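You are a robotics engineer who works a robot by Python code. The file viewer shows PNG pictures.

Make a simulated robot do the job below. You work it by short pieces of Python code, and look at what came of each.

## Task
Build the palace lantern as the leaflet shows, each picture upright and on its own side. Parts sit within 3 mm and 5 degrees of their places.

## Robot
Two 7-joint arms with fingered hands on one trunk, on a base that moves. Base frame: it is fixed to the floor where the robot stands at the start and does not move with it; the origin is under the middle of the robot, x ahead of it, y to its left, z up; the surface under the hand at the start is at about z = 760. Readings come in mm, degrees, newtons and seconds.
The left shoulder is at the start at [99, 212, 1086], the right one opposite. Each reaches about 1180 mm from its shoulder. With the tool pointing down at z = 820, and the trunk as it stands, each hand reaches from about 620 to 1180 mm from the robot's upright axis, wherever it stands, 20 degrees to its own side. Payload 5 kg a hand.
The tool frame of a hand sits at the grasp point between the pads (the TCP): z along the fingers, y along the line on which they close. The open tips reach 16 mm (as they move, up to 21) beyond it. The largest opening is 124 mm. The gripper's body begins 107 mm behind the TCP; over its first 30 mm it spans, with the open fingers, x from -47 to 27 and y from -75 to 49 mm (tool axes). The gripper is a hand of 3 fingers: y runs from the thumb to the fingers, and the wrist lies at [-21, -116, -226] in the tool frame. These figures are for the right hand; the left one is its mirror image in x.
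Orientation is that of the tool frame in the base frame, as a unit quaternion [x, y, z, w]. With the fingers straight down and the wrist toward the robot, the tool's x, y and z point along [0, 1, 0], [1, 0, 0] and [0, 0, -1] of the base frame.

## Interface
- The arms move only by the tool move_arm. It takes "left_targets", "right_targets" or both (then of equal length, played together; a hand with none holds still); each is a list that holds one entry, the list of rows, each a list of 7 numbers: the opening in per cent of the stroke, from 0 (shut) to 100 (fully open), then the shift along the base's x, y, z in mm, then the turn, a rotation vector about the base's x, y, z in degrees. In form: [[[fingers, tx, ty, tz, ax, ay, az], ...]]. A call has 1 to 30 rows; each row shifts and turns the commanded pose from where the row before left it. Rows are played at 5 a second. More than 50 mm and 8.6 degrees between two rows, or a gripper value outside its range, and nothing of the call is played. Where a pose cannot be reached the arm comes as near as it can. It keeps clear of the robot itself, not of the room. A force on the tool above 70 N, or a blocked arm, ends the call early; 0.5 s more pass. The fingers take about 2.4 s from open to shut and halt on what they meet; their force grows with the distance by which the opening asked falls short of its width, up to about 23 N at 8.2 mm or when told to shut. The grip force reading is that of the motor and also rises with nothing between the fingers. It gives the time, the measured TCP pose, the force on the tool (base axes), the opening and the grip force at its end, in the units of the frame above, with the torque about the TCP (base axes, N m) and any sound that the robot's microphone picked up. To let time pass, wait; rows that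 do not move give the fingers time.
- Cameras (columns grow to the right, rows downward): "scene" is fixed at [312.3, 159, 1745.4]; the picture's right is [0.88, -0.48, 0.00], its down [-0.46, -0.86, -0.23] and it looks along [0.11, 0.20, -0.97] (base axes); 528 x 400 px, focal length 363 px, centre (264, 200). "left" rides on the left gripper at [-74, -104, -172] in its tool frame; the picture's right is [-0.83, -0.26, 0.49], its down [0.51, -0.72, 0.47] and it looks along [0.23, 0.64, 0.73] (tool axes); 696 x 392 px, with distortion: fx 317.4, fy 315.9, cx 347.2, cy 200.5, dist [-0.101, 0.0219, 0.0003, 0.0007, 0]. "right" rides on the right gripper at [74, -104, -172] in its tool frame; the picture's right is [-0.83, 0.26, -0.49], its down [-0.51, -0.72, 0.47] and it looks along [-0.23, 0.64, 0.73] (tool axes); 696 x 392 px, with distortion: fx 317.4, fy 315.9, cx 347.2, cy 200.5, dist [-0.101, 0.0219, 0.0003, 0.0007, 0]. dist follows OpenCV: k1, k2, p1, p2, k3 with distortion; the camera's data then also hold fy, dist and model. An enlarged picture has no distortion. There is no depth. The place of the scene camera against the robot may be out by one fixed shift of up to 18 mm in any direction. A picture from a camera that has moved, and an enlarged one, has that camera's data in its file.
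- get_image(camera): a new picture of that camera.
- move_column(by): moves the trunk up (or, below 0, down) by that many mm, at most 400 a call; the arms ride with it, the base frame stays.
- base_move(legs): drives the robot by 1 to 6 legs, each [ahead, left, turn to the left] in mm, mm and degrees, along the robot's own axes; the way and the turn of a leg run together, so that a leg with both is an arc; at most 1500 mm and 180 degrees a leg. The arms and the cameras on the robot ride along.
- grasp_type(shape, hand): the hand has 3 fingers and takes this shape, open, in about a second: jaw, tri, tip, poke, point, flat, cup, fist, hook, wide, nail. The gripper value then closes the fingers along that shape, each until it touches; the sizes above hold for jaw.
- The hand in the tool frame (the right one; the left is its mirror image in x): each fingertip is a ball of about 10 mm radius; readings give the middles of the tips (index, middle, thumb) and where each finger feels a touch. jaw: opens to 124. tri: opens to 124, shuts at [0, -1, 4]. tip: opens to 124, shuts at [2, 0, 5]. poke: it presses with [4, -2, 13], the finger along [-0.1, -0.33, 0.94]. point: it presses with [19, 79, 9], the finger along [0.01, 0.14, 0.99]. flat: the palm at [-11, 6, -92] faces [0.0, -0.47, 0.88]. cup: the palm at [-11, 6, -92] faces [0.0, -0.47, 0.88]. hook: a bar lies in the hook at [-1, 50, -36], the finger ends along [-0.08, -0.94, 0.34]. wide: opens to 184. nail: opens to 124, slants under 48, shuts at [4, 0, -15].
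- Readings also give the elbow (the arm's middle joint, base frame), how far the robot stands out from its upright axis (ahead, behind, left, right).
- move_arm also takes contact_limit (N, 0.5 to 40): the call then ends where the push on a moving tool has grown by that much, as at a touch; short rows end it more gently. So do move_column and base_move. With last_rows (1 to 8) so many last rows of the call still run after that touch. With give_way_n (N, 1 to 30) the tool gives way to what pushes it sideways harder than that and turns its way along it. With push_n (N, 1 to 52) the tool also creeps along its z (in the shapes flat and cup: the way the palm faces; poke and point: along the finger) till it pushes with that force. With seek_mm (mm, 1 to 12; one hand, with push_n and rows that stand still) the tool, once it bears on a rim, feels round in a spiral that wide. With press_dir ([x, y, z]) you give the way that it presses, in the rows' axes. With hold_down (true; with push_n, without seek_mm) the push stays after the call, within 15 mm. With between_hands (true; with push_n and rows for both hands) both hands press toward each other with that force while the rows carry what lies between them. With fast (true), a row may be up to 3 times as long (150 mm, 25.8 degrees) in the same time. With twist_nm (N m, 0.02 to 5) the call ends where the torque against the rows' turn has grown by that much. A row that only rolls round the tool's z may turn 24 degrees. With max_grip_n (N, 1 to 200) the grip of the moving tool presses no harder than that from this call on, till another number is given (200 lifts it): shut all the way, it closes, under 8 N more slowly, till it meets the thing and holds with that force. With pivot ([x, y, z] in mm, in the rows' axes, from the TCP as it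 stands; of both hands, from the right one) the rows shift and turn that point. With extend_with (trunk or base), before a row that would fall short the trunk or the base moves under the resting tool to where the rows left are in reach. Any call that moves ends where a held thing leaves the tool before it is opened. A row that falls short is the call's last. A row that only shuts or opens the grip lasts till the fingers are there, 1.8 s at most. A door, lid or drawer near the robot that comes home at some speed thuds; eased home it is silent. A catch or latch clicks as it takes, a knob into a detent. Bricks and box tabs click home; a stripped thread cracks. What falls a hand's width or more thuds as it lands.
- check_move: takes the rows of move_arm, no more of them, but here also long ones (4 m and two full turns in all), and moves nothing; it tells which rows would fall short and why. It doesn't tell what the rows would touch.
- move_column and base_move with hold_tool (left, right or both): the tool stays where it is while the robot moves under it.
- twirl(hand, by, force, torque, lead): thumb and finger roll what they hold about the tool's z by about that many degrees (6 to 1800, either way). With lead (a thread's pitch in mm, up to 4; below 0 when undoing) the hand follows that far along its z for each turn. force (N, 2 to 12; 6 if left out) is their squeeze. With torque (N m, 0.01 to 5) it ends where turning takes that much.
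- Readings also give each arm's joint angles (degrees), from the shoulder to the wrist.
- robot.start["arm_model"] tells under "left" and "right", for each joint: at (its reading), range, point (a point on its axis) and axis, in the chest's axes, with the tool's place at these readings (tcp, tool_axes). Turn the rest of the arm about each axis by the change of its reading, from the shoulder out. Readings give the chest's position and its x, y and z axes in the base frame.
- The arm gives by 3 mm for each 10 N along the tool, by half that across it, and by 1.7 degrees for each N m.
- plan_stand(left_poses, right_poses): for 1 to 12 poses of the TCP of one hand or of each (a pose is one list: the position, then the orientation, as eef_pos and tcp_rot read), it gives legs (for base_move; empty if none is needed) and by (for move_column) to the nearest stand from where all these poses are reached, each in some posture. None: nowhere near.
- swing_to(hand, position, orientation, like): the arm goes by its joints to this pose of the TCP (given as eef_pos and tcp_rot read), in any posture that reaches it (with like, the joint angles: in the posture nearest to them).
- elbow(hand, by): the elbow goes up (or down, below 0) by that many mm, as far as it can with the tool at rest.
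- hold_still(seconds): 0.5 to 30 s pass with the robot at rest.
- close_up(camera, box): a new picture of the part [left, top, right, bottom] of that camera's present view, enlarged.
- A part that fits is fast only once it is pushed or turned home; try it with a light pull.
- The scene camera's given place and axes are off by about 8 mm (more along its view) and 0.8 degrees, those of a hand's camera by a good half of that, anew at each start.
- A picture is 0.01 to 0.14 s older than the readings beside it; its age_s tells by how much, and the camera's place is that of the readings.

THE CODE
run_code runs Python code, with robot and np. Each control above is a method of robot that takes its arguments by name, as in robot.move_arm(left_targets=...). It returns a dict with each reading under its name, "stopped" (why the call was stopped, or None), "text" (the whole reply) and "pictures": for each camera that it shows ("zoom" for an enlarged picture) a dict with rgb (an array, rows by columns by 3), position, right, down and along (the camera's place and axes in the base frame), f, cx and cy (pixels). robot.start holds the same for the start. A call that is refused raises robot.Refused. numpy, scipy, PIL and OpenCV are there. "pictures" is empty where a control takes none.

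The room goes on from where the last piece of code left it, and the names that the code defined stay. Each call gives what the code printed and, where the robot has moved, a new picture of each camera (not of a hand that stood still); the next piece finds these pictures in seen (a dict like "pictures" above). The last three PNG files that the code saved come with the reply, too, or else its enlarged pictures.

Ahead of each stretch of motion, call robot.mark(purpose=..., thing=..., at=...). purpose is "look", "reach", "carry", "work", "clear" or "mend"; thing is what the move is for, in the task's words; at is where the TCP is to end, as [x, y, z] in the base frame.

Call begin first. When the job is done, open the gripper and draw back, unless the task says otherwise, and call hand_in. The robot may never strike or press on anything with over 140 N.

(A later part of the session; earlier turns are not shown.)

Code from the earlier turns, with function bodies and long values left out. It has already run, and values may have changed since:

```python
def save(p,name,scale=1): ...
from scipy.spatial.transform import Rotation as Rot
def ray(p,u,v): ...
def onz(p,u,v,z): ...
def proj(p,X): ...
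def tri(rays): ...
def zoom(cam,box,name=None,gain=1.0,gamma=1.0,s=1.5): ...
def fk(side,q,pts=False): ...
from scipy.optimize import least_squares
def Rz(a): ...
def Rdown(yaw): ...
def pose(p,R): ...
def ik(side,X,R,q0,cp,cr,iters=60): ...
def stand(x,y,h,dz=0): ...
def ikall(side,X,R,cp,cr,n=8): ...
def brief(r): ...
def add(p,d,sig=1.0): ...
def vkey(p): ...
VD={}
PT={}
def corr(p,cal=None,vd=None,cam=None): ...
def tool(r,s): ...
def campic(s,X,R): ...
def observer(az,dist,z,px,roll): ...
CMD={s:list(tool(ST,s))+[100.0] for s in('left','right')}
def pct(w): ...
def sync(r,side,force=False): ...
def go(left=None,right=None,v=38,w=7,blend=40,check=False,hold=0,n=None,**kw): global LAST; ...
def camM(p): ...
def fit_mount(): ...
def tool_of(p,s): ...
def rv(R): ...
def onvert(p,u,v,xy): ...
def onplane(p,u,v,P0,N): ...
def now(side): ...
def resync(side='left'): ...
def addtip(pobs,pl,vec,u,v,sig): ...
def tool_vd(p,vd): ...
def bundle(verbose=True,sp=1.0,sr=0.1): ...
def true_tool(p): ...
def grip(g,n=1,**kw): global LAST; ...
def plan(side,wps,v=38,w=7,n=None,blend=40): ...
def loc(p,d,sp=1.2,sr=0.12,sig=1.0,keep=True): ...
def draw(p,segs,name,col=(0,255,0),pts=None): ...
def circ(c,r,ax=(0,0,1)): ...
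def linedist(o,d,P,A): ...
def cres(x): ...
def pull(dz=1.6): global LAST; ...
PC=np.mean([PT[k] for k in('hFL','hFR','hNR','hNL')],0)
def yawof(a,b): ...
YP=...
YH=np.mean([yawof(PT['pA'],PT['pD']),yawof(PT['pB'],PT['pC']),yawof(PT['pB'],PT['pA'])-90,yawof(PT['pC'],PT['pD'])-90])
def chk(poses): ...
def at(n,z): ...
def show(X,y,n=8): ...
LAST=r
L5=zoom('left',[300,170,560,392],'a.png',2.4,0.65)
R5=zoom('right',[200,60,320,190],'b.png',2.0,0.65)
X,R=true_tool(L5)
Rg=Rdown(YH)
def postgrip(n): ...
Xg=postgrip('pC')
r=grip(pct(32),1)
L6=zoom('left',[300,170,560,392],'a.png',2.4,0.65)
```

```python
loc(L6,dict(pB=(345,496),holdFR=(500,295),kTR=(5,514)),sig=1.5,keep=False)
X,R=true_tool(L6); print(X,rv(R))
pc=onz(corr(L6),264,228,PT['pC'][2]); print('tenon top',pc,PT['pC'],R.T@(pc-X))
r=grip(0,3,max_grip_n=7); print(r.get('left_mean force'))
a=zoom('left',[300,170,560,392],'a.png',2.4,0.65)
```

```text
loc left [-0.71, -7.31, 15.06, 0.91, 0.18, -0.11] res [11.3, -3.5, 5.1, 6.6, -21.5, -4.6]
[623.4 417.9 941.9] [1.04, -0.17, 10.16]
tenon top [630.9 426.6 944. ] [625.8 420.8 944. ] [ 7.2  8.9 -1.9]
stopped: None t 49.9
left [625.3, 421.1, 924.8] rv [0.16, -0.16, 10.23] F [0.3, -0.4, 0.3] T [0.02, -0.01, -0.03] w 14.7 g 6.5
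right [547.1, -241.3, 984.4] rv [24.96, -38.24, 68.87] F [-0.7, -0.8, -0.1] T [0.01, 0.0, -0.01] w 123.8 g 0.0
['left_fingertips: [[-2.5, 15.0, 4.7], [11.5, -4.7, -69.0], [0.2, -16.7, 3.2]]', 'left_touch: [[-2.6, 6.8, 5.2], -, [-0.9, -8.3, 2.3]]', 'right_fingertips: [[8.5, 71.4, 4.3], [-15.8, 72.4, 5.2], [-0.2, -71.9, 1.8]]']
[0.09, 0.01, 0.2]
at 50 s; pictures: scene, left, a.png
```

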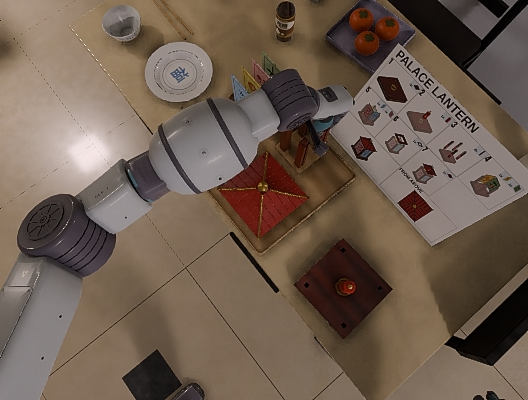

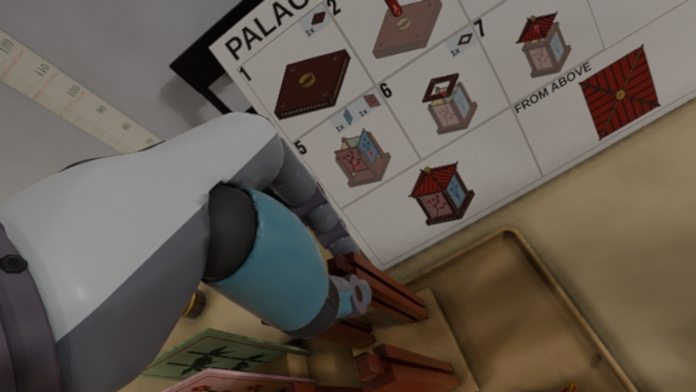

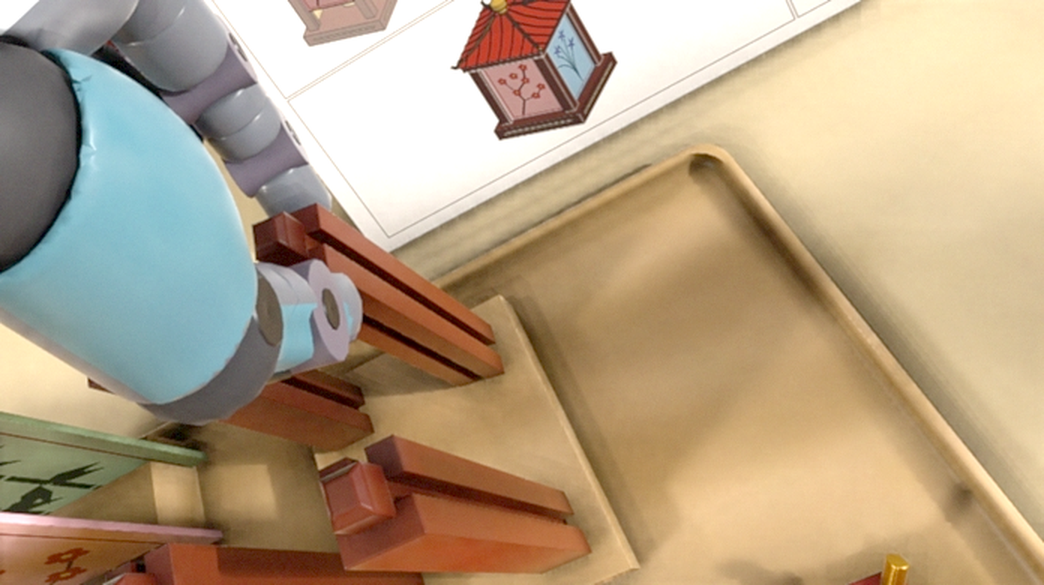

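```python
VD.pop(vkey(L6),None)
X0=CMD['left'][0].copy(); Rt=Rdown(YP-90)
def posthover(n,R,z=958): return at(n,z-4)-R@[-1,-0.8,4]
Xh=posthover('hFR',Rt)
robot.mark(purpose='carry',thing='post',at=list(Xh))
r=go([(X0+[0,0,25],Rg,0,10),(X0+[0,0,62],Rg,0,20),(X0+[8,-70,72],Rdown(YH-8),0),(Xh+[4,30,30],Rt,0),(Xh,Rt,0,15)],v=32,w=6.5,blend=22,hold=2)
L7=zoom('left',[300,200,540,392],'a.png',2.6,0.6)
R7=zoom('right',[150,120,330,300],'b.png',2.4,0.65)
```

```text
stopped: None t 55.5
left [575.2, 23.0, 958.0] rv [-0.26, -0.09, -75.86] F [0.3, -0.5, -0.7] T [0.01, 0.02, -0.02] w 12.9 g 7.0
right [547.2, -241.4, 984.4] rv [24.96, -38.24, 68.87] F [0.6, -0.2, -0.1] T [0.0, -0.03, 0.01] w 123.8 g 0.1
 err left [0.3 0.3 0. ] q [89.0, 27.7, -54.5, 75.0, 89.8, -80.0, -49.8] tips [[-2.8, 13.5, 4.9], [12.5, -3.2, -71.3], [-1.9, -15.6, 2.9]]
['left_mean force: [0.5, -0.08, -0.5]', 'left_touch: [[-2.6, 6.6, 5.3], -, [-2.1, -7.7, 2.2]]', "left joints allow a turn about the tool's z of: [120.0, -210.0]"]
at 55 s; pictures: scene, left, a.png, b.png
```

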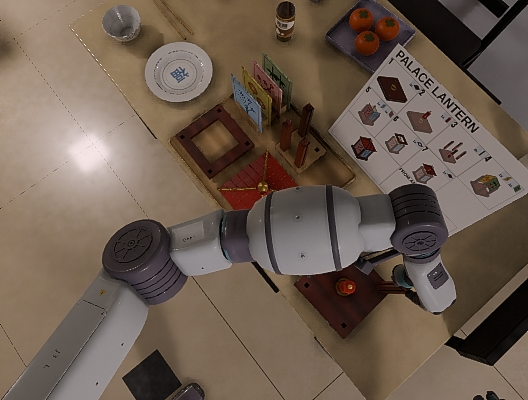

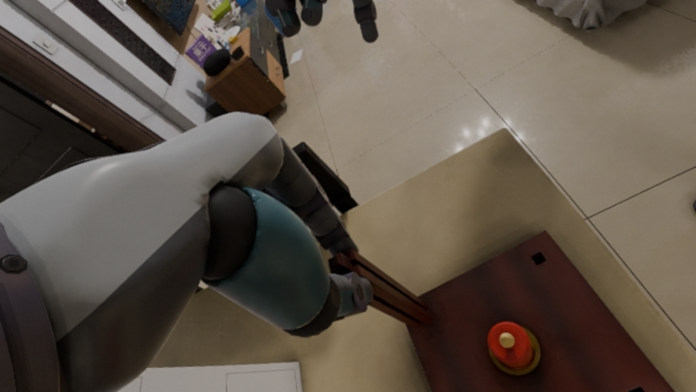

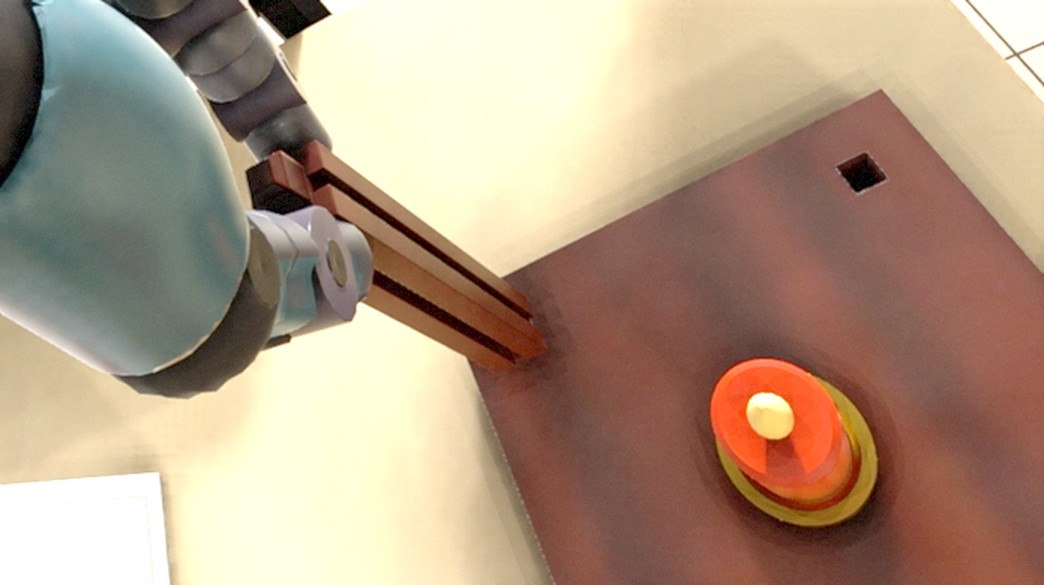

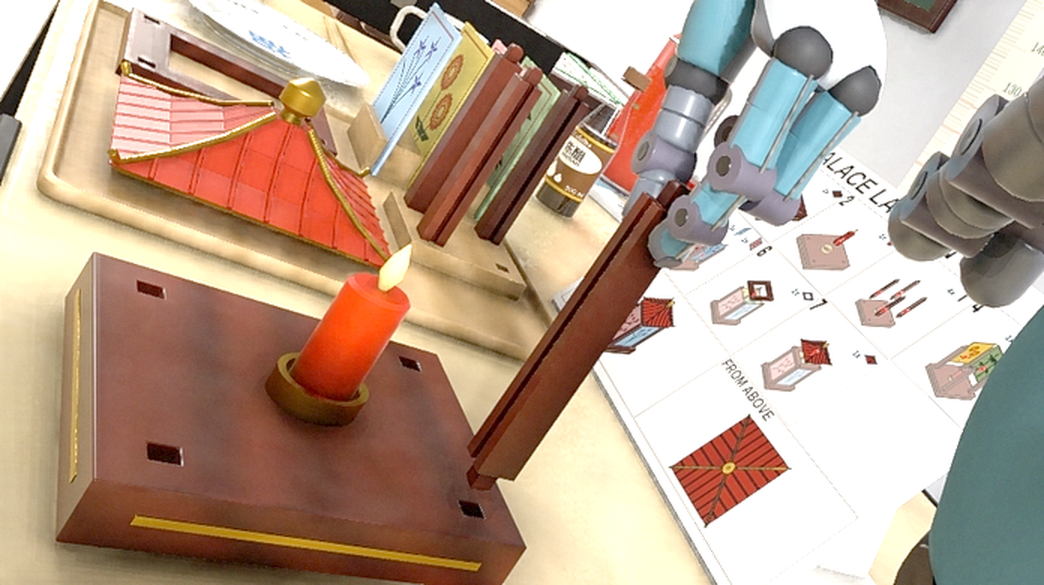

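```python
R7b=zoom('right',[190,235,265,305],'a.png',3.2,0.6)
R7t=zoom('right',[235,150,300,215],'b.png',3.0,0.6)
L7b=zoom('left',[325,245,450,340],'c.png',3.5,0.6)
```

```text
at 55 s; pictures: a.png, b.png, c.png
```

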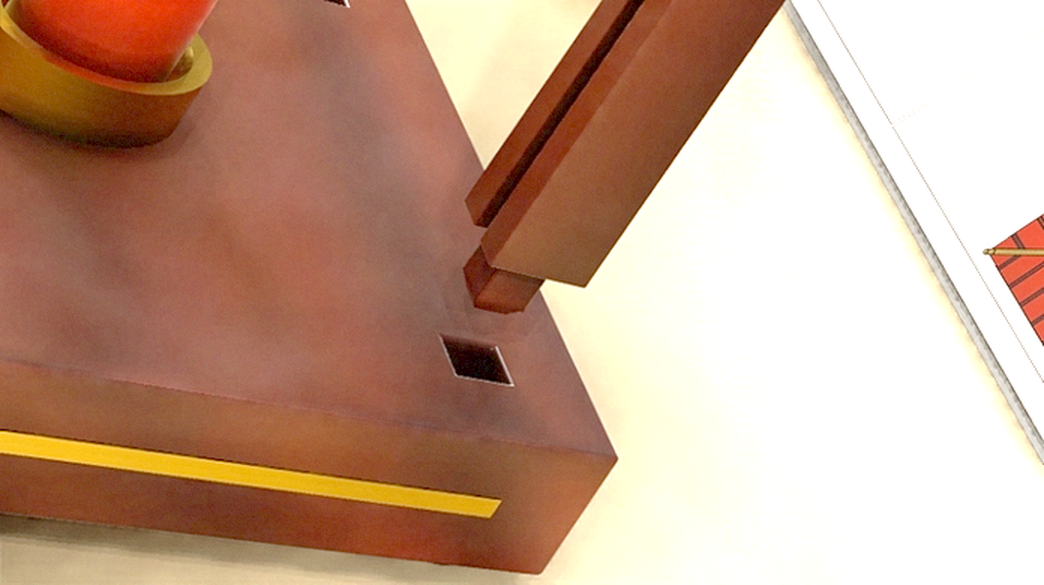

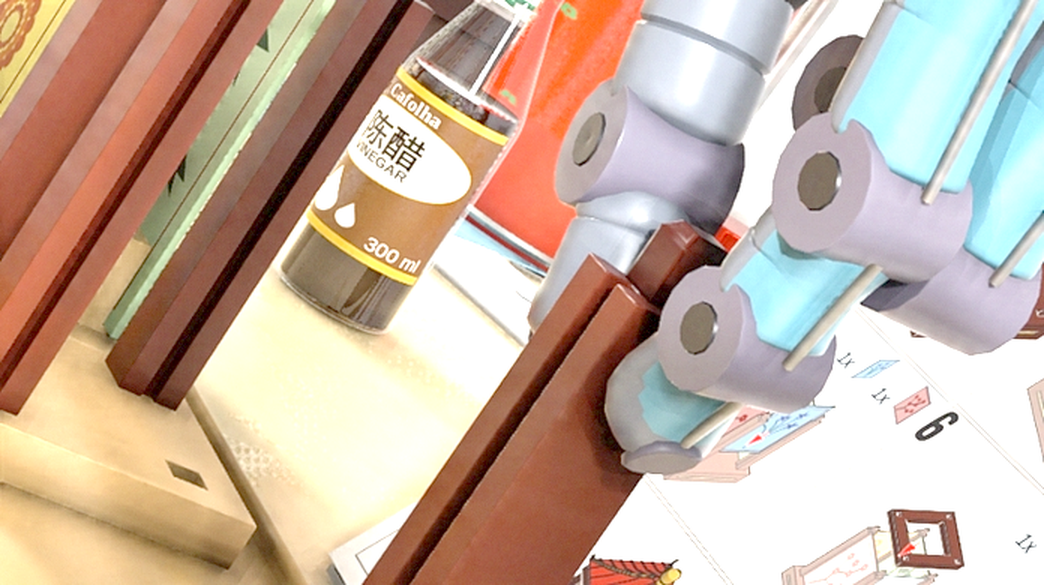

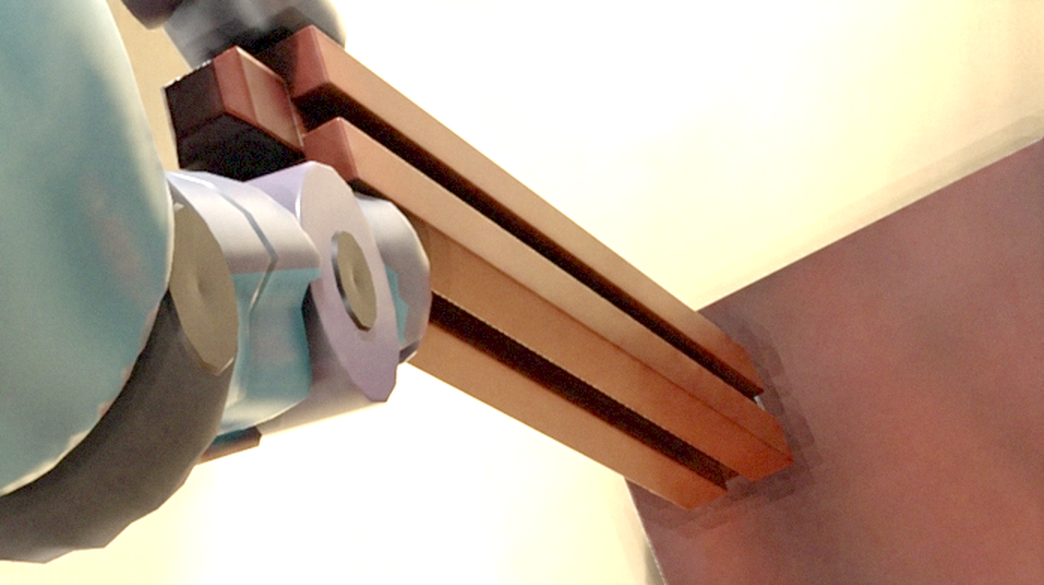

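```python
def lres(q,uv,A,B):
    a_,b_=proj(q,[A,B]); d=(b_-a_)/np.linalg.norm(b_-a_); return (uv[0]-a_[0])*d[1]-(uv[1]-a_[1])*d[0]
def G(n): return PT[n] if isinstance(n,str) else np.array(n,float)
def loc2(items,sp=1.2,sr=0.12):
    """items: (pic,name,(u,v)) or (pic,(nameA,nameB),(u,v)); one view"""
    def f(x):
        out=[]
        for p,n,uv in items:
            q=corr(p,None,x)
            out+= [lres(q,uv,G(n[0]),G(n[1]))] if isinstance(n,tuple) else list(proj(q,G(n))-uv)
        return np.r_[out,x/([sp]*3+[sr]*3)]
    s=least_squares(f,np.zeros(6),loss='soft_l1',f_scale=2); p=items[0][0]; VD[vkey(p)]=s.x
    print('loc',p['cam'],s.x.round(2).tolist(),'res',s.fun[:-6].round(1).tolist())
UP=Rz(YP)
def fitbody(items,x0,pri=None):
    """items: (pic,localpt,(u,v)) or (pic,(ptA,ptB),(u,v)); local pts may be functions of extra params"""
    def f(x):
        R=UP@Rot.from_rotvec(x[3:6],degrees=True).as_matrix(); out=[]
        W=lambda l: x[:3]+R@np.array(l(x[6:]) if callable(l) else l,float)
        for p,l,uv in items:
            q=corr(p)
            out+= [lres(q,uv,W(l[0]),W(l[1]))] if isinstance(l,tuple) else list(proj(q,W(l))-uv)
        return np.r_[out,(x-x0)/pri] if pri is not None else np.array(out)
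    s=least_squares(f,np.array(x0,float),loss='soft_l1',f_scale=2)
    sd=np.sqrt(np.diag(np.linalg.pinv(s.jac.T@s.jac)))
    print('fit',s.x.round(2).tolist(),'\n sd',sd.round(2).tolist(),'\n res',s.fun.round(1).tolist())
    return s.x[:3],UP@Rot.from_rotvec(s.x[3:6],degrees=True).as_matrix(),s.x[6:]
loc2([(R7,'cNL',(94,253)),(R7,'hNL',(151,290)),(R7,'hNR',(165,454)),(R7,'cFL',(437,354)),(R7b,'hFR',(477,360.5)),(R7b,'cFR',(618,459)),(R7,'cNR',(95,479))])
loc2([(L7,'cNR',(881,89)),(L7,'hNR',(861.5,173)),(L7b,('cNR','cFR'),(1040,140)),(L7b,('cNR','cFR'),(700,309)),(L7b,('cFL','cFR'),(626,482)),(L7,('cFL','cFR'),(551,580)),(L7,('cNL','cNR'),(1040,271))])
pc=lambda a,b,t:(lambda e:[a*e[0],b*e[0],t*e[1]])
pe=lambda a,b:(pc(a,b,0),pc(a,b,1))
B,RB,ex=fitbody([(R7b,pc(-1,-1,0),(489,266)),(R7b,pc(1,-1,0),(585,287)),(R7b,pc(-1,1,0),(465,203)),(R7b,pe(1,-1),(783,0)),(R7b,pe(-1,1),(601,0)),
 (R7t,pc(-1,1,1),(592,254)),(R7t,pe(1,-1),(641,477)),(R7t,pe(-1,1),(365,582)),
 (L7b,pc(-1,-1,1),(311,26)),(L7b,pc(-1,1,1),(358,178)),(L7b,pc(-1,1,0),(793,461)),(L7b,pc(1,1,0),(688,510)),(L7b,pe(-1,-1),(697,310)),(L7b,pe(1,1),(410,363))],np.r_[at('hFR',815),0,0,0,10,150])
print('hole',PT['hFR'],'size',[np.linalg.norm(onz(corr(R7b),*a_,PC[2])-onz(corr(R7b),*b_,PC[2])) for a_,b_ in [((440,334),(497,346)),((457,376),(513,386)),((497,346),(513,386))]])
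print('tenon',[RB.T@(onplane(R7b,u,v,B+RB@[0,-4.8,0],RB[:,1])-B) for u,v in [(472,297),(477,307),(523,311),(545,279)]])
print(true_tool(L7)[0],rv(true_tool(L7)[1]))
```

```text
loc right [0.12, 0.17, -0.65, -0.02, 0.03, 0.02] res [0.4, -0.9, -0.0, 0.2, -0.4, 0.1, -0.2, -0.1, -0.2, 1.4, 0.0, -1.2, 0.4, 0.2]
loc left [-1.32, 0.05, 0.43, -0.02, 0.08, 0.09] res [0.3, -0.3, -0.6, -0.5, -0.5, 0.0, -0.9, 1.6, 0.3]
fit [570.52, 27.84, 814.98, 0.62, 0.77, -1.24, 9.73, 149.68] 
 sd [0.09, 0.12, 0.14, 0.06, 0.05, 0.33, 0.04, 0.2] 
 res [0.9, -0.2, -1.1, 1.2, -1.0, -1.6, 1.0, 1.1, -4.5, 0.5, -1.0, -2.0, -0.3, -0.6, -1.4, -0.1, 0.4, 0.2, -0.4, -1.9, -2.4, -0.6]
hole [573.8  23.2 792.3] size [np.float64(11.7016357279378), np.float64(11.445265984880326), np.float64(11.817535432552807)]
tenon [array([ -5.9,  -4.8, -10. ]), array([ -3.8,  -4.8, -11.8]), array([  4.9,  -4.8, -10.5]), array([ 4.9, -4.8, -3. ])]
[575.4  24.2 958.6] [-0.28, -0.13, -75.68]
at 55 s; pictures: none, as the robot has not moved
```

```python
def place_pose(B,RB,Bt,Rtg):
    X,R=CMD['left'][:2]; D=Rtg@RB.T; return np.array(Bt)+D@(X-B),D@R
Xn,Rn=place_pose(B,RB,at('hFR',PC[2]),UP); print(Xn,rv(Rn))
robot.mark(purpose='carry',thing='post',at=list(Xn))
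r=go([(Xn+[0,0,16],Rn,0,3),(Xn+[0,0,-4],Rn,0,2.5)],v=3,blend=1,contact_limit=6)
a=zoom('right',[190,235,265,305],'a.png',3.2,0.6)
```

```text
[576.   19.1 935.4] [0.25, -1.03, -74.76]
stopped: None t 58.5
left [576.0, 18.5, 936.6] rv [0.44, -1.31, -74.71] F [0.5, 0.4, 4.6] T [-0.01, -0.02, -0.04] w 13.6 g 7.0
right [546.7, -241.4, 984.4] rv [24.96, -38.24, 68.87] F [-0.4, 0.6, 0.2] T [0.04, 0.0, 0.02] w 123.8 g 0.1
 err left [-0.  -0.6  5.2] q [87.1, 27.7, -54.5, 75.6, 88.1, -77.4, -49.9] tips [[-4.0, 14.5, 4.8], [12.5, -3.2, -71.3], [-1.0, -16.2, 2.7]]
['left_touch: [[-1.7, 7.7, 5.0], -, [-2.4, -8.2, 1.9]]', "left joints allow a turn about the tool's z of: [120.0, -210.0]"]
at 59 s; pictures: scene, left, a.png
```

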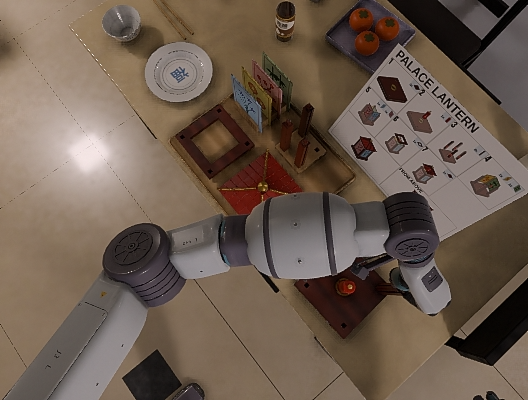

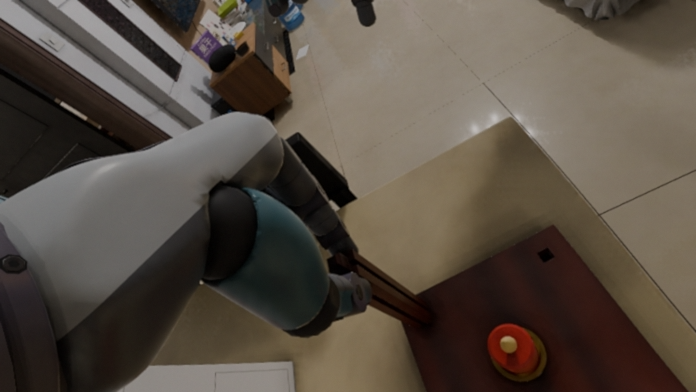

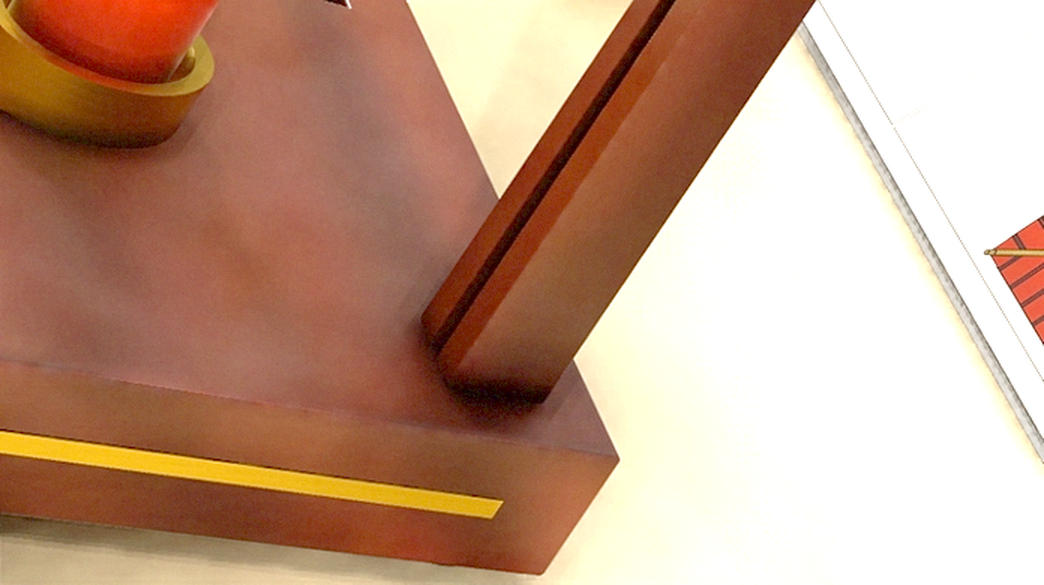

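```python
loc2([(a,'cFR',(619,460))])
print(onvert(a,545,402,at('hFR',0)+UP@[9.75,-9.75,0]),onvert(a,421,319,at('hFR',0)+UP@[-9.75,9.75,0]))
def heard(r): return [l for l in r['text'].split('\n') if 'heard' in l]
def nudge(dz,n=3,still=3,**kw):
    global LAST
    g=CMD['left'][2]
    r=robot.move_arm(left_targets=[[[g,0,0,dz/n,0,0,0]]*n+[[g,0,0,0,0,0,0]]*still],**kw)
    CMD['left'][0]=CMD['left'][0]+[0,0,dz]; LAST=r; sync(r,'left'); brief(r); print(r.get('left_mean force'),heard(r),r['left_fingertips'],r.get('left_touch')); return r
robot.mark(purpose='work',thing='post',at=list(Xn))
nudge(-2.5,3)
a=zoom('right',[190,235,265,305],'a.png',3.2,0.6)
```

```text
loc right [-0.15, -0.04, -0.18, -0.01, 0.01, 0.01] res [-0.0, 0.0]
(array([586. ,  15.9, 793.5]), np.float64(0.5)) (array([562.3,  30.2, 793.2]), np.float64(0.4))
stopped: None t 59.8
left [576.3, 19.6, 933.1] rv [0.52, -1.39, -74.94] F [-0.2, 1.0, 5.0] T [-0.02, 0.0, -0.02] w 13.3 g 7.5
right [546.6, -241.5, 984.7] rv [24.96, -38.24, 68.87] F [-0.6, -0.1, -0.8] T [-0.02, 0.01, 0.05] w 123.8 g 0.2
[-0.29, 0.69, 5.68] [] [[-2.0, 14.2, 5.2], [12.5, -3.2, -71.3], [-1.0, -16.2, 2.7]] [[-2.3, 7.4, 4.5], None, [-1.4, -7.9, -0.6]]
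at 60 s; pictures: scene, a.png
```

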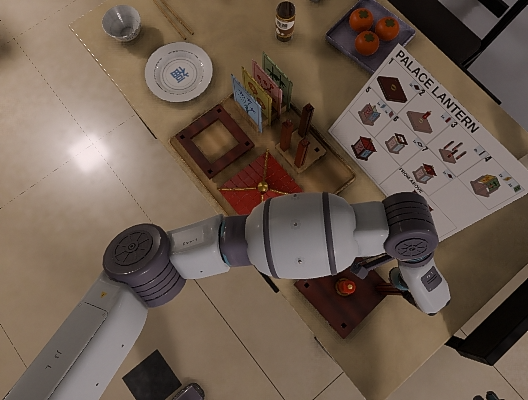

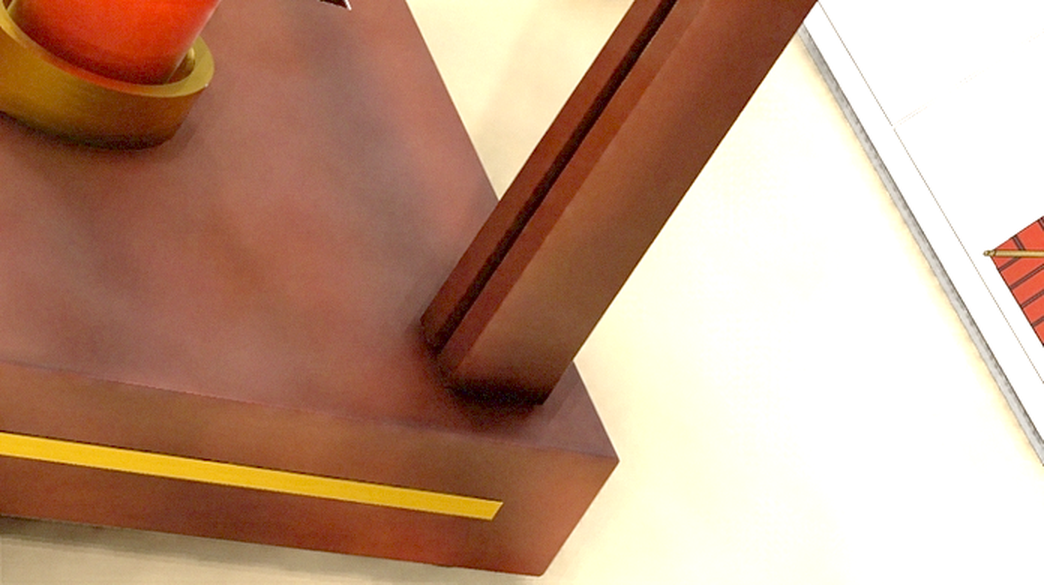

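```python
r=grip(0,3,max_grip_n=13); print(r.get('left_mean force'),heard(r))
nudge(-2.0,3)
a=zoom('right',[190,235,265,305],'a.png',3.2,0.6)
b=zoom('left',[325,245,450,340],'b.png',3.5,0.6)
```

```text
stopped: None t 60.5
left [576.3, 19.4, 933.1] rv [0.44, -1.13, -74.71] F [-0.2, 0.2, 6.0] T [-0.01, 0.03, 0.03] w 12.1 g 13.5
right [546.6, -241.5, 984.7] rv [24.96, -38.24, 68.87] F [-0.8, 0.4, 0.2] T [0.0, -0.02, 0.0] w 123.8 g 0.0
['left_fingertips: [[-2.0, 14.2, 5.2], [12.5, -3.2, -71.3], [0.3, -16.0, 3.4]]', 'left_touch: [[-2.3, 7.0, 4.9], -, [-0.7, -8.8, -0.2]]', 'right_fingertips: [[8.5, 71.4, 4.3], [-15.8, 72.4, 5.2], [-0.2, -71.9, 1.8]]']
[-0.22, 0.12, 5.35] []
stopped: None t 61.8
left [575.5, 17.7, 932.5] rv [0.52, -1.22, -74.71] F [0.4, 1.0, 10.0] T [0.0, 0.08, 0.01] w 12.5 g 13.4
right [545.9, -241.7, 985.0] rv [24.96, -38.24, 68.87] F [-0.4, 0.3, -0.3] T [0.0, -0.01, -0.03] w 123.8 g 0.2
[0.06, 0.68, 9.72] [] [[-2.0, 14.2, 5.2], [12.5, -3.2, -71.3], [0.3, -16.0, 3.4]] [[-3.3, 7.6, 4.6], None, [-1.1, -8.1, 1.4]]
at 62 s; pictures: scene, a.png, b.png
```

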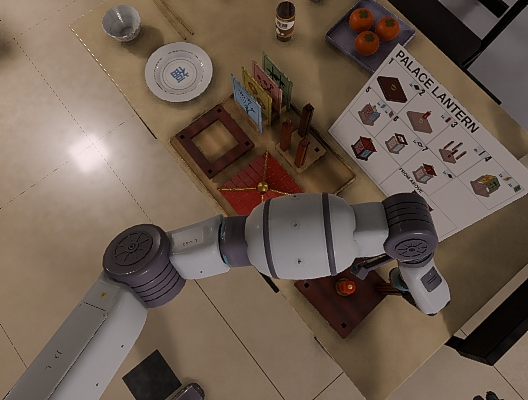

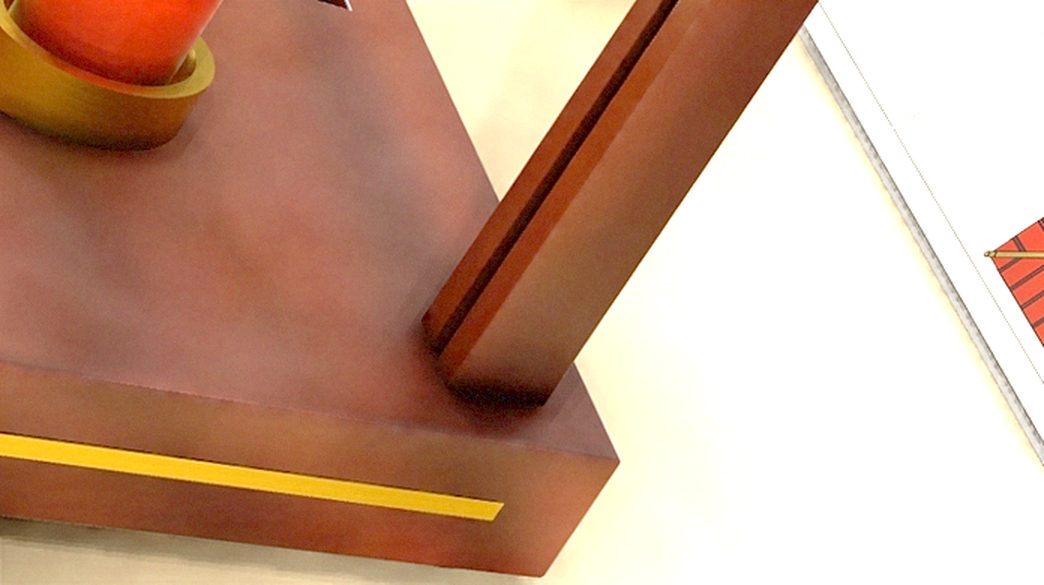

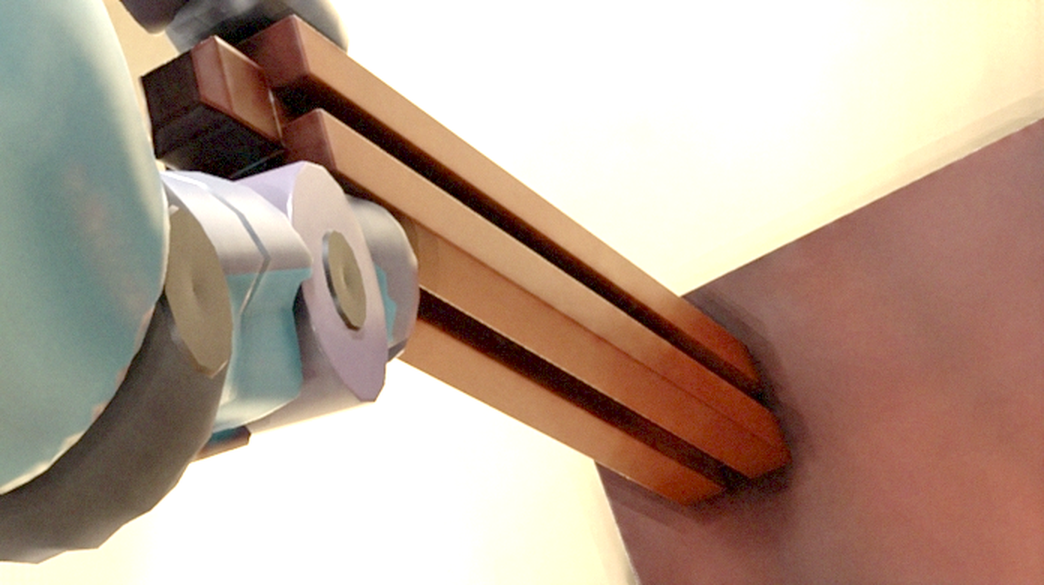

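```python
c=zoom('left',[480,200,696,392],'c.png',2.6,0.6)
R8=zoom('right',[150,120,330,300],'b.png',2.4,0.65)
R8z=zoom('right',[205,255,255,300],'a.png',4.0,0.55)
```

```text
at 62 s; pictures: c.png, b.png, a.png
```

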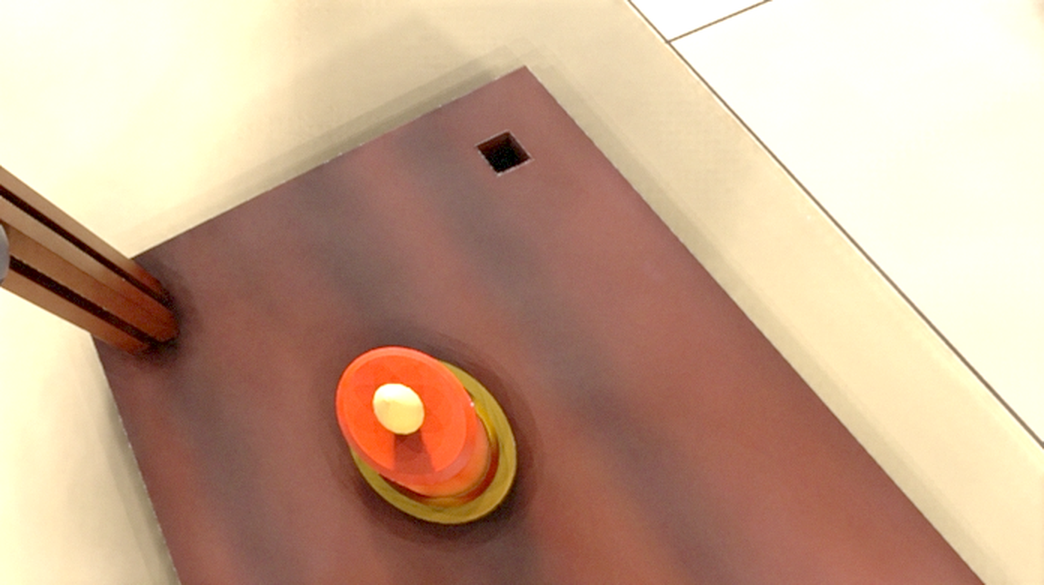

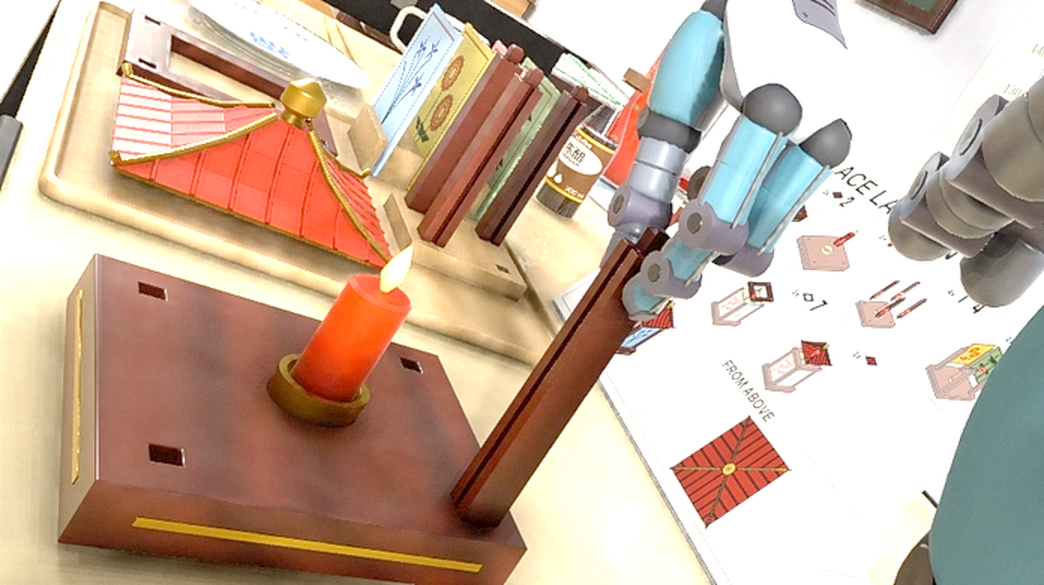

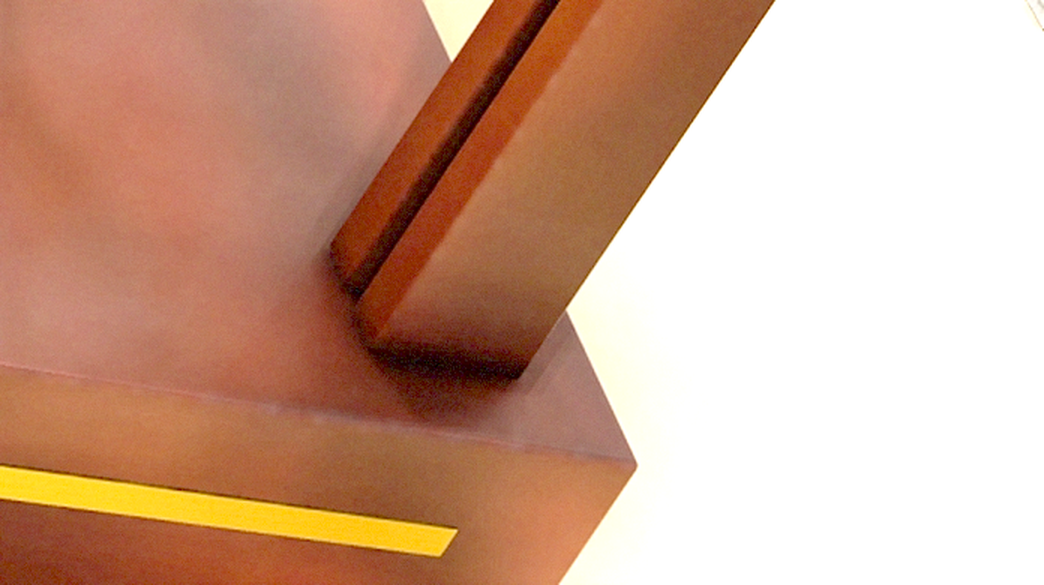

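```python
loc2([(R8,'cNL',(96,254)),(R8,'hNL',(153,291)),(R8,'hNR',(166.5,455)),(R8,'hFL',(412,365.5)),(R8z,'cFR',(637,465)),(R8,'cNR',(96.5,480))])
loc2([(c,'cNR',(526,65)),(c,'hNR',(504,153)),(b,('cNR','cFR'),(1040,118)),(b,('cNR','cFR'),(682,295)),(b,('cFL','cFR'),(594,459)),(c,('cFL','cFR'),(179,582)),(c,('cNL','cNR'),(983,582))])
B,RB,ex=fitbody([(R8z,pc(-1,-1,0),(371,349)),(R8z,pc(1,-1,0),(519,378)),(R8z,pc(-1,1,0),(328,251)),(R8z,pe(1,-1),(774,0)),(R8z,pe(-1,1),(493,0)),
 (R8,pc(-1,1,1),(624,238)),(R8,pe(1,-1),(636,322)),
 (b,pc(-1,-1,1),(294,15)),(b,pc(-1,1,1),(330,165)),(b,pc(-1,1,0),(791,460)),(b,pc(1,1,0),(684,506)),(b,pe(-1,-1),(682,295)),(b,pe(1,1),(397,358))],np.r_[at('hFR',793),0,0,0,9.75,150],pri=[9,9,9,9,9,9,.05,.3])
print(PT['hFR'])
```

```text
loc right [1.81, -0.4, 1.09, 0.06, -0.05, 0.03] res [-0.0, -1.1, -0.6, 0.1, -0.1, 0.2, -1.1, -0.3, 0.2, 0.1, 1.0, 0.2]
loc left [-1.15, 0.69, 0.66, 0.05, 0.07, 0.22] res [-0.3, -0.2, -0.8, -1.1, -1.9, 0.5, -0.6, 0.6, 0.7]
fit [574.04, 23.34, 793.0, 0.51, -0.08, -1.01, 9.73, 150.0] 
 sd [0.09, 0.11, 0.11, 0.08, 0.08, 0.35, 0.03, 0.24] 
 res [-1.4, 1.6, -1.3, -0.2, 2.7, -5.6, 0.7, 2.1, -1.6, -1.3, 0.2, -2.8, -2.5, 4.0, 2.5, 1.0, -0.6, 0.6, -0.5, -3.4, 0.5, 0.0, 0.0, 0.0, 0.1, -0.0, -0.1, -0.4, 0.0]
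[573.8  23.2 792.3]
at 62 s; pictures: none, as the robot has not moved
```

```python
r=nudge(4.6,4,3)
a=zoom('right',[205,255,255,300],'a.png',4.0,0.55)
```

```text
stopped: None t 63.3
left [575.7, 17.9, 932.9] rv [0.44, -1.13, -74.82] F [-0.1, 0.4, 1.9] T [-0.02, -0.01, -0.02] w 12.1 g 12.8
right [546.4, -241.6, 985.6] rv [24.96, -38.24, 68.87] F [-0.1, 0.1, 0.1] T [0.04, 0.01, 0.02] w 123.8 g 0.0
[-0.28, -0.28, 2.85] [] [[-2.0, 14.2, 5.2], [12.5, -3.2, -71.3], [0.3, -16.0, 3.4]] [[-2.3, 6.7, 5.1], None, [-0.3, -9.1, 0.0]]
at 63 s; pictures: scene, a.png
```

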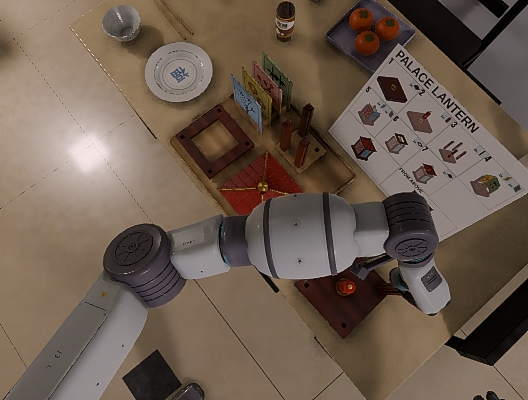

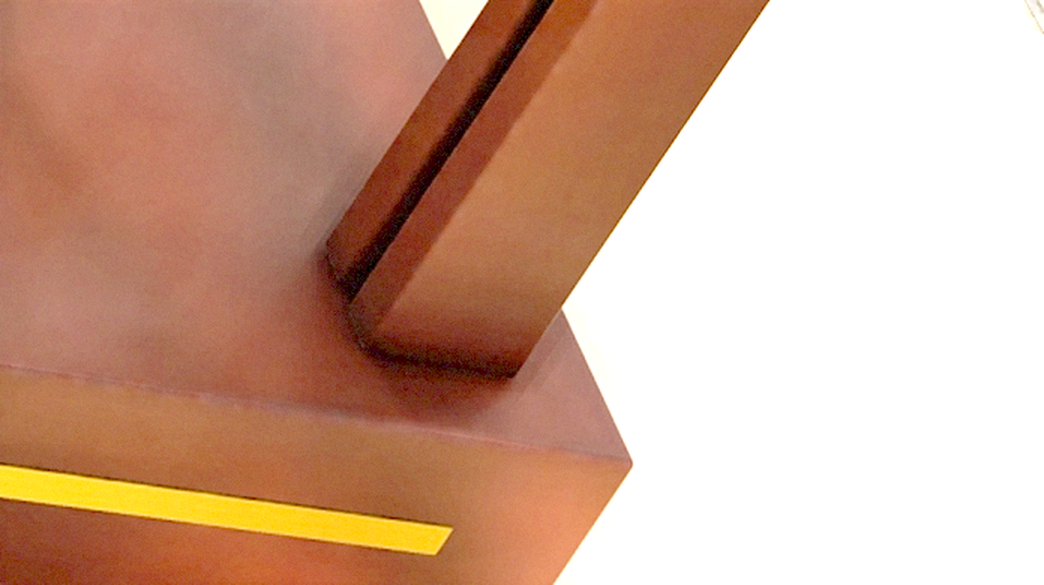

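```python
r=nudge(3.6,3,3)
a=zoom('right',[205,255,255,300],'a.png',4.0,0.55)
```

```text
stopped: None t 64.6
left [576.3, 19.6, 934.9] rv [0.44, -0.96, -74.82] F [0.5, -1.0, -0.1] T [-0.03, 0.01, -0.01] w 11.8 g 13.1
right [546.7, -241.5, 985.4] rv [24.96, -38.24, 68.87] F [0.4, -0.3, 1.3] T [-0.01, -0.02, -0.03] w 123.8 g 0.0
[0.35, -0.27, -0.55] [] [[-2.0, 14.2, 5.2], [12.5, -3.2, -71.3], [0.3, -16.0, 3.4]] [[-2.6, 7.6, 4.5], None, [-0.9, -9.3, -0.1]]
at 65 s; pictures: scene, a.png
```

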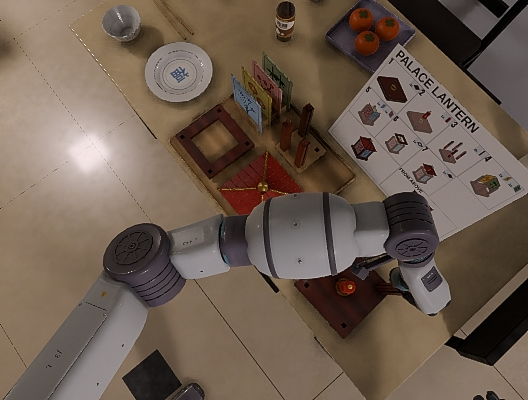

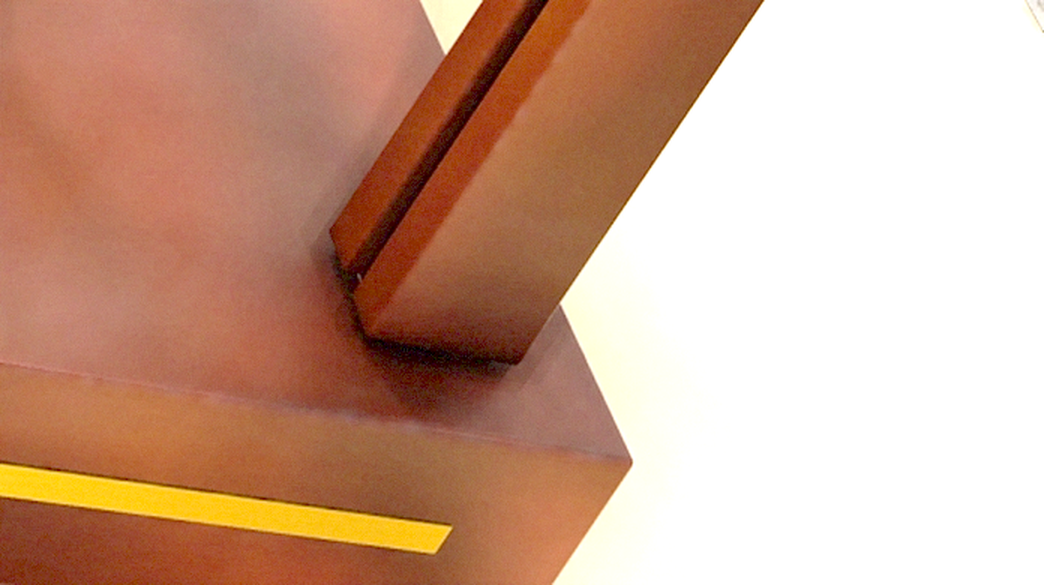

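```python
X0=CMD['left'][0].copy(); Rn=CMD['left'][1]
robot.mark(purpose='work',thing='post',at=list(X0-[0,0,3]))
r=go([(X0+[0,0,12],Rn,0,6),(X0+[0,0,-5.5],Rn,0,3)],v=4,blend=1)
r=grip(0,2,max_grip_n=18); print(r.get('left_mean force'),heard(r))
r=nudge(-6,4,3)
a=zoom('right',[205,255,255,300],'a.png',4.0,0.55)
```

```text
stopped: None t 66.7
left [574.3, 17.5, 933.0] rv [0.44, -1.13, -74.82] F [-0.2, -0.5, 5.0] T [0.0, 0.04, 0.02] w 11.8 g 13.0
right [546.2, -241.6, 985.6] rv [24.96, -38.24, 68.87] F [0.6, 0.2, 0.2] T [0.04, 0.03, -0.02] w 123.8 g 0.0
 err left [-1.7 -1.6  3.4] q [86.7, 27.6, -54.1, 75.7, 87.7, -77.5, -50.0] tips [[-2.0, 14.2, 5.2], [12.5, -3.2, -71.3], [0.3, -16.0, 3.4]]
['left_touch: [[-1.6, 7.3, 5.5], -, [-1.0, -9.2, 1.6]]', "left joints allow a turn about the tool's z of: [120.0, -210.0]"]
stopped: None t 67.2
left [574.2, 17.8, 932.8] rv [0.44, -1.13, -74.82] F [-0.5, -0.7, 4.3] T [-0.07, 0.01, 0.02] w 12.1 g 18.1
right [546.2, -241.6, 985.2] rv [24.96, -38.24, 68.87] F [0.4, 0.0, 0.4] T [0.01, -0.02, -0.02] w 123.8 g 0.0
['left_fingertips: [[-2.0, 14.2, 5.2], [12.5, -3.2, -71.3], [-0.2, -15.1, 2.7]]', 'left_touch: [[-2.2, 7.4, 5.3], -, [-1.2, -7.5, 1.3]]', 'right_fingertips: [[8.5, 71.4, 4.3], [-15.8, 72.4, 5.2], [-0.2, -71.9, 1.8]]']
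[0.59, 0.35, 5.61] []
stopped: None t 68.7
left [576.0, 17.5, 931.5] rv [0.44, -1.48, -74.94] F [-0.4, 1.1, 14.3] T [-0.01, 0.07, 0.01] w 12.9 g 17.5
right [548.1, -242.2, 986.0] rv [24.78, -38.06, 69.04] F [-0.5, 0.3, 0.3] T [-0.04, -0.01, 0.02] w 123.8 g 0.0
[-0.67, 0.37, 14.01] [] [[-2.0, 14.2, 5.2], [12.5, -3.2, -71.3], [-0.2, -15.1, 2.7]] [[-1.5, 8.2, 4.3], None, [-0.7, -7.5, 0.5]]
at 69 s; pictures: scene, a.png
```

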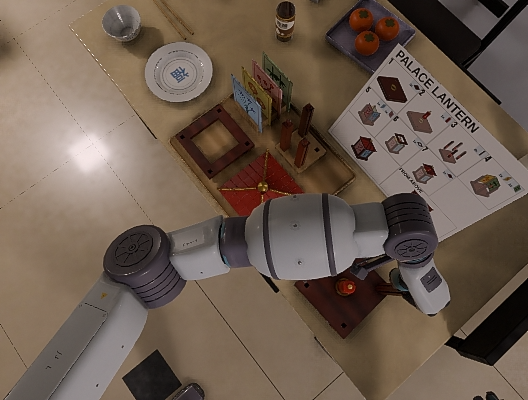

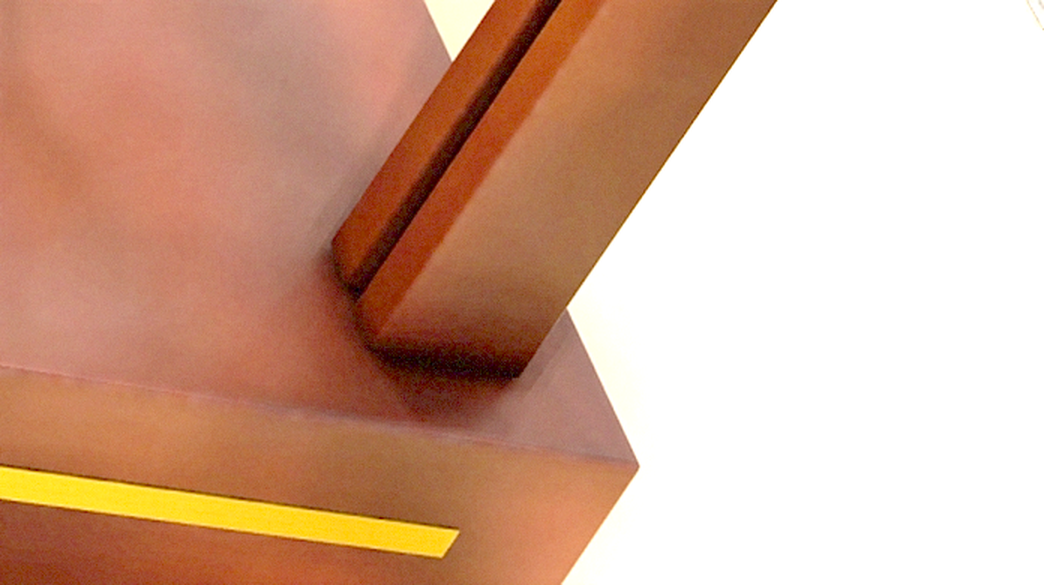

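```python
r=grip(0,2,max_grip_n=23); print(r.get('left_mean force'),heard(r))
if not heard(r) and abs(r['left_fingertips'][0][0])<6:
    r=nudge(-4,4,3)
a=zoom('right',[205,255,255,300],'a.png',4.0,0.55)
```

```text
stopped: None t 69.3
left [575.8, 18.8, 931.2] rv [0.61, -1.31, -74.71] F [1.4, -0.5, 11.1] T [-0.06, 0.04, 0.04] w 12.9 g 22.6
right [548.5, -242.1, 985.9] rv [24.87, -38.14, 69.02] F [0.7, 0.2, -0.7] T [0.0, -0.03, -0.01] w 123.8 g 0.0
['left_fingertips: [[-7.3, 15.6, 4.2], [12.5, -3.2, -71.3], [0.1, -16.6, 2.5]]', 'left_touch: [[-6.1, 9.3, 4.7], -, [-0.9, -11.3, 2.5]]', 'right_fingertips: [[8.5, 71.4, 4.3], [-15.8, 72.4, 5.2], [-0.2, -71.9, 1.8]]']
[0.4, 0.28, 13.22] []
at 69 s; pictures: scene, a.png
```

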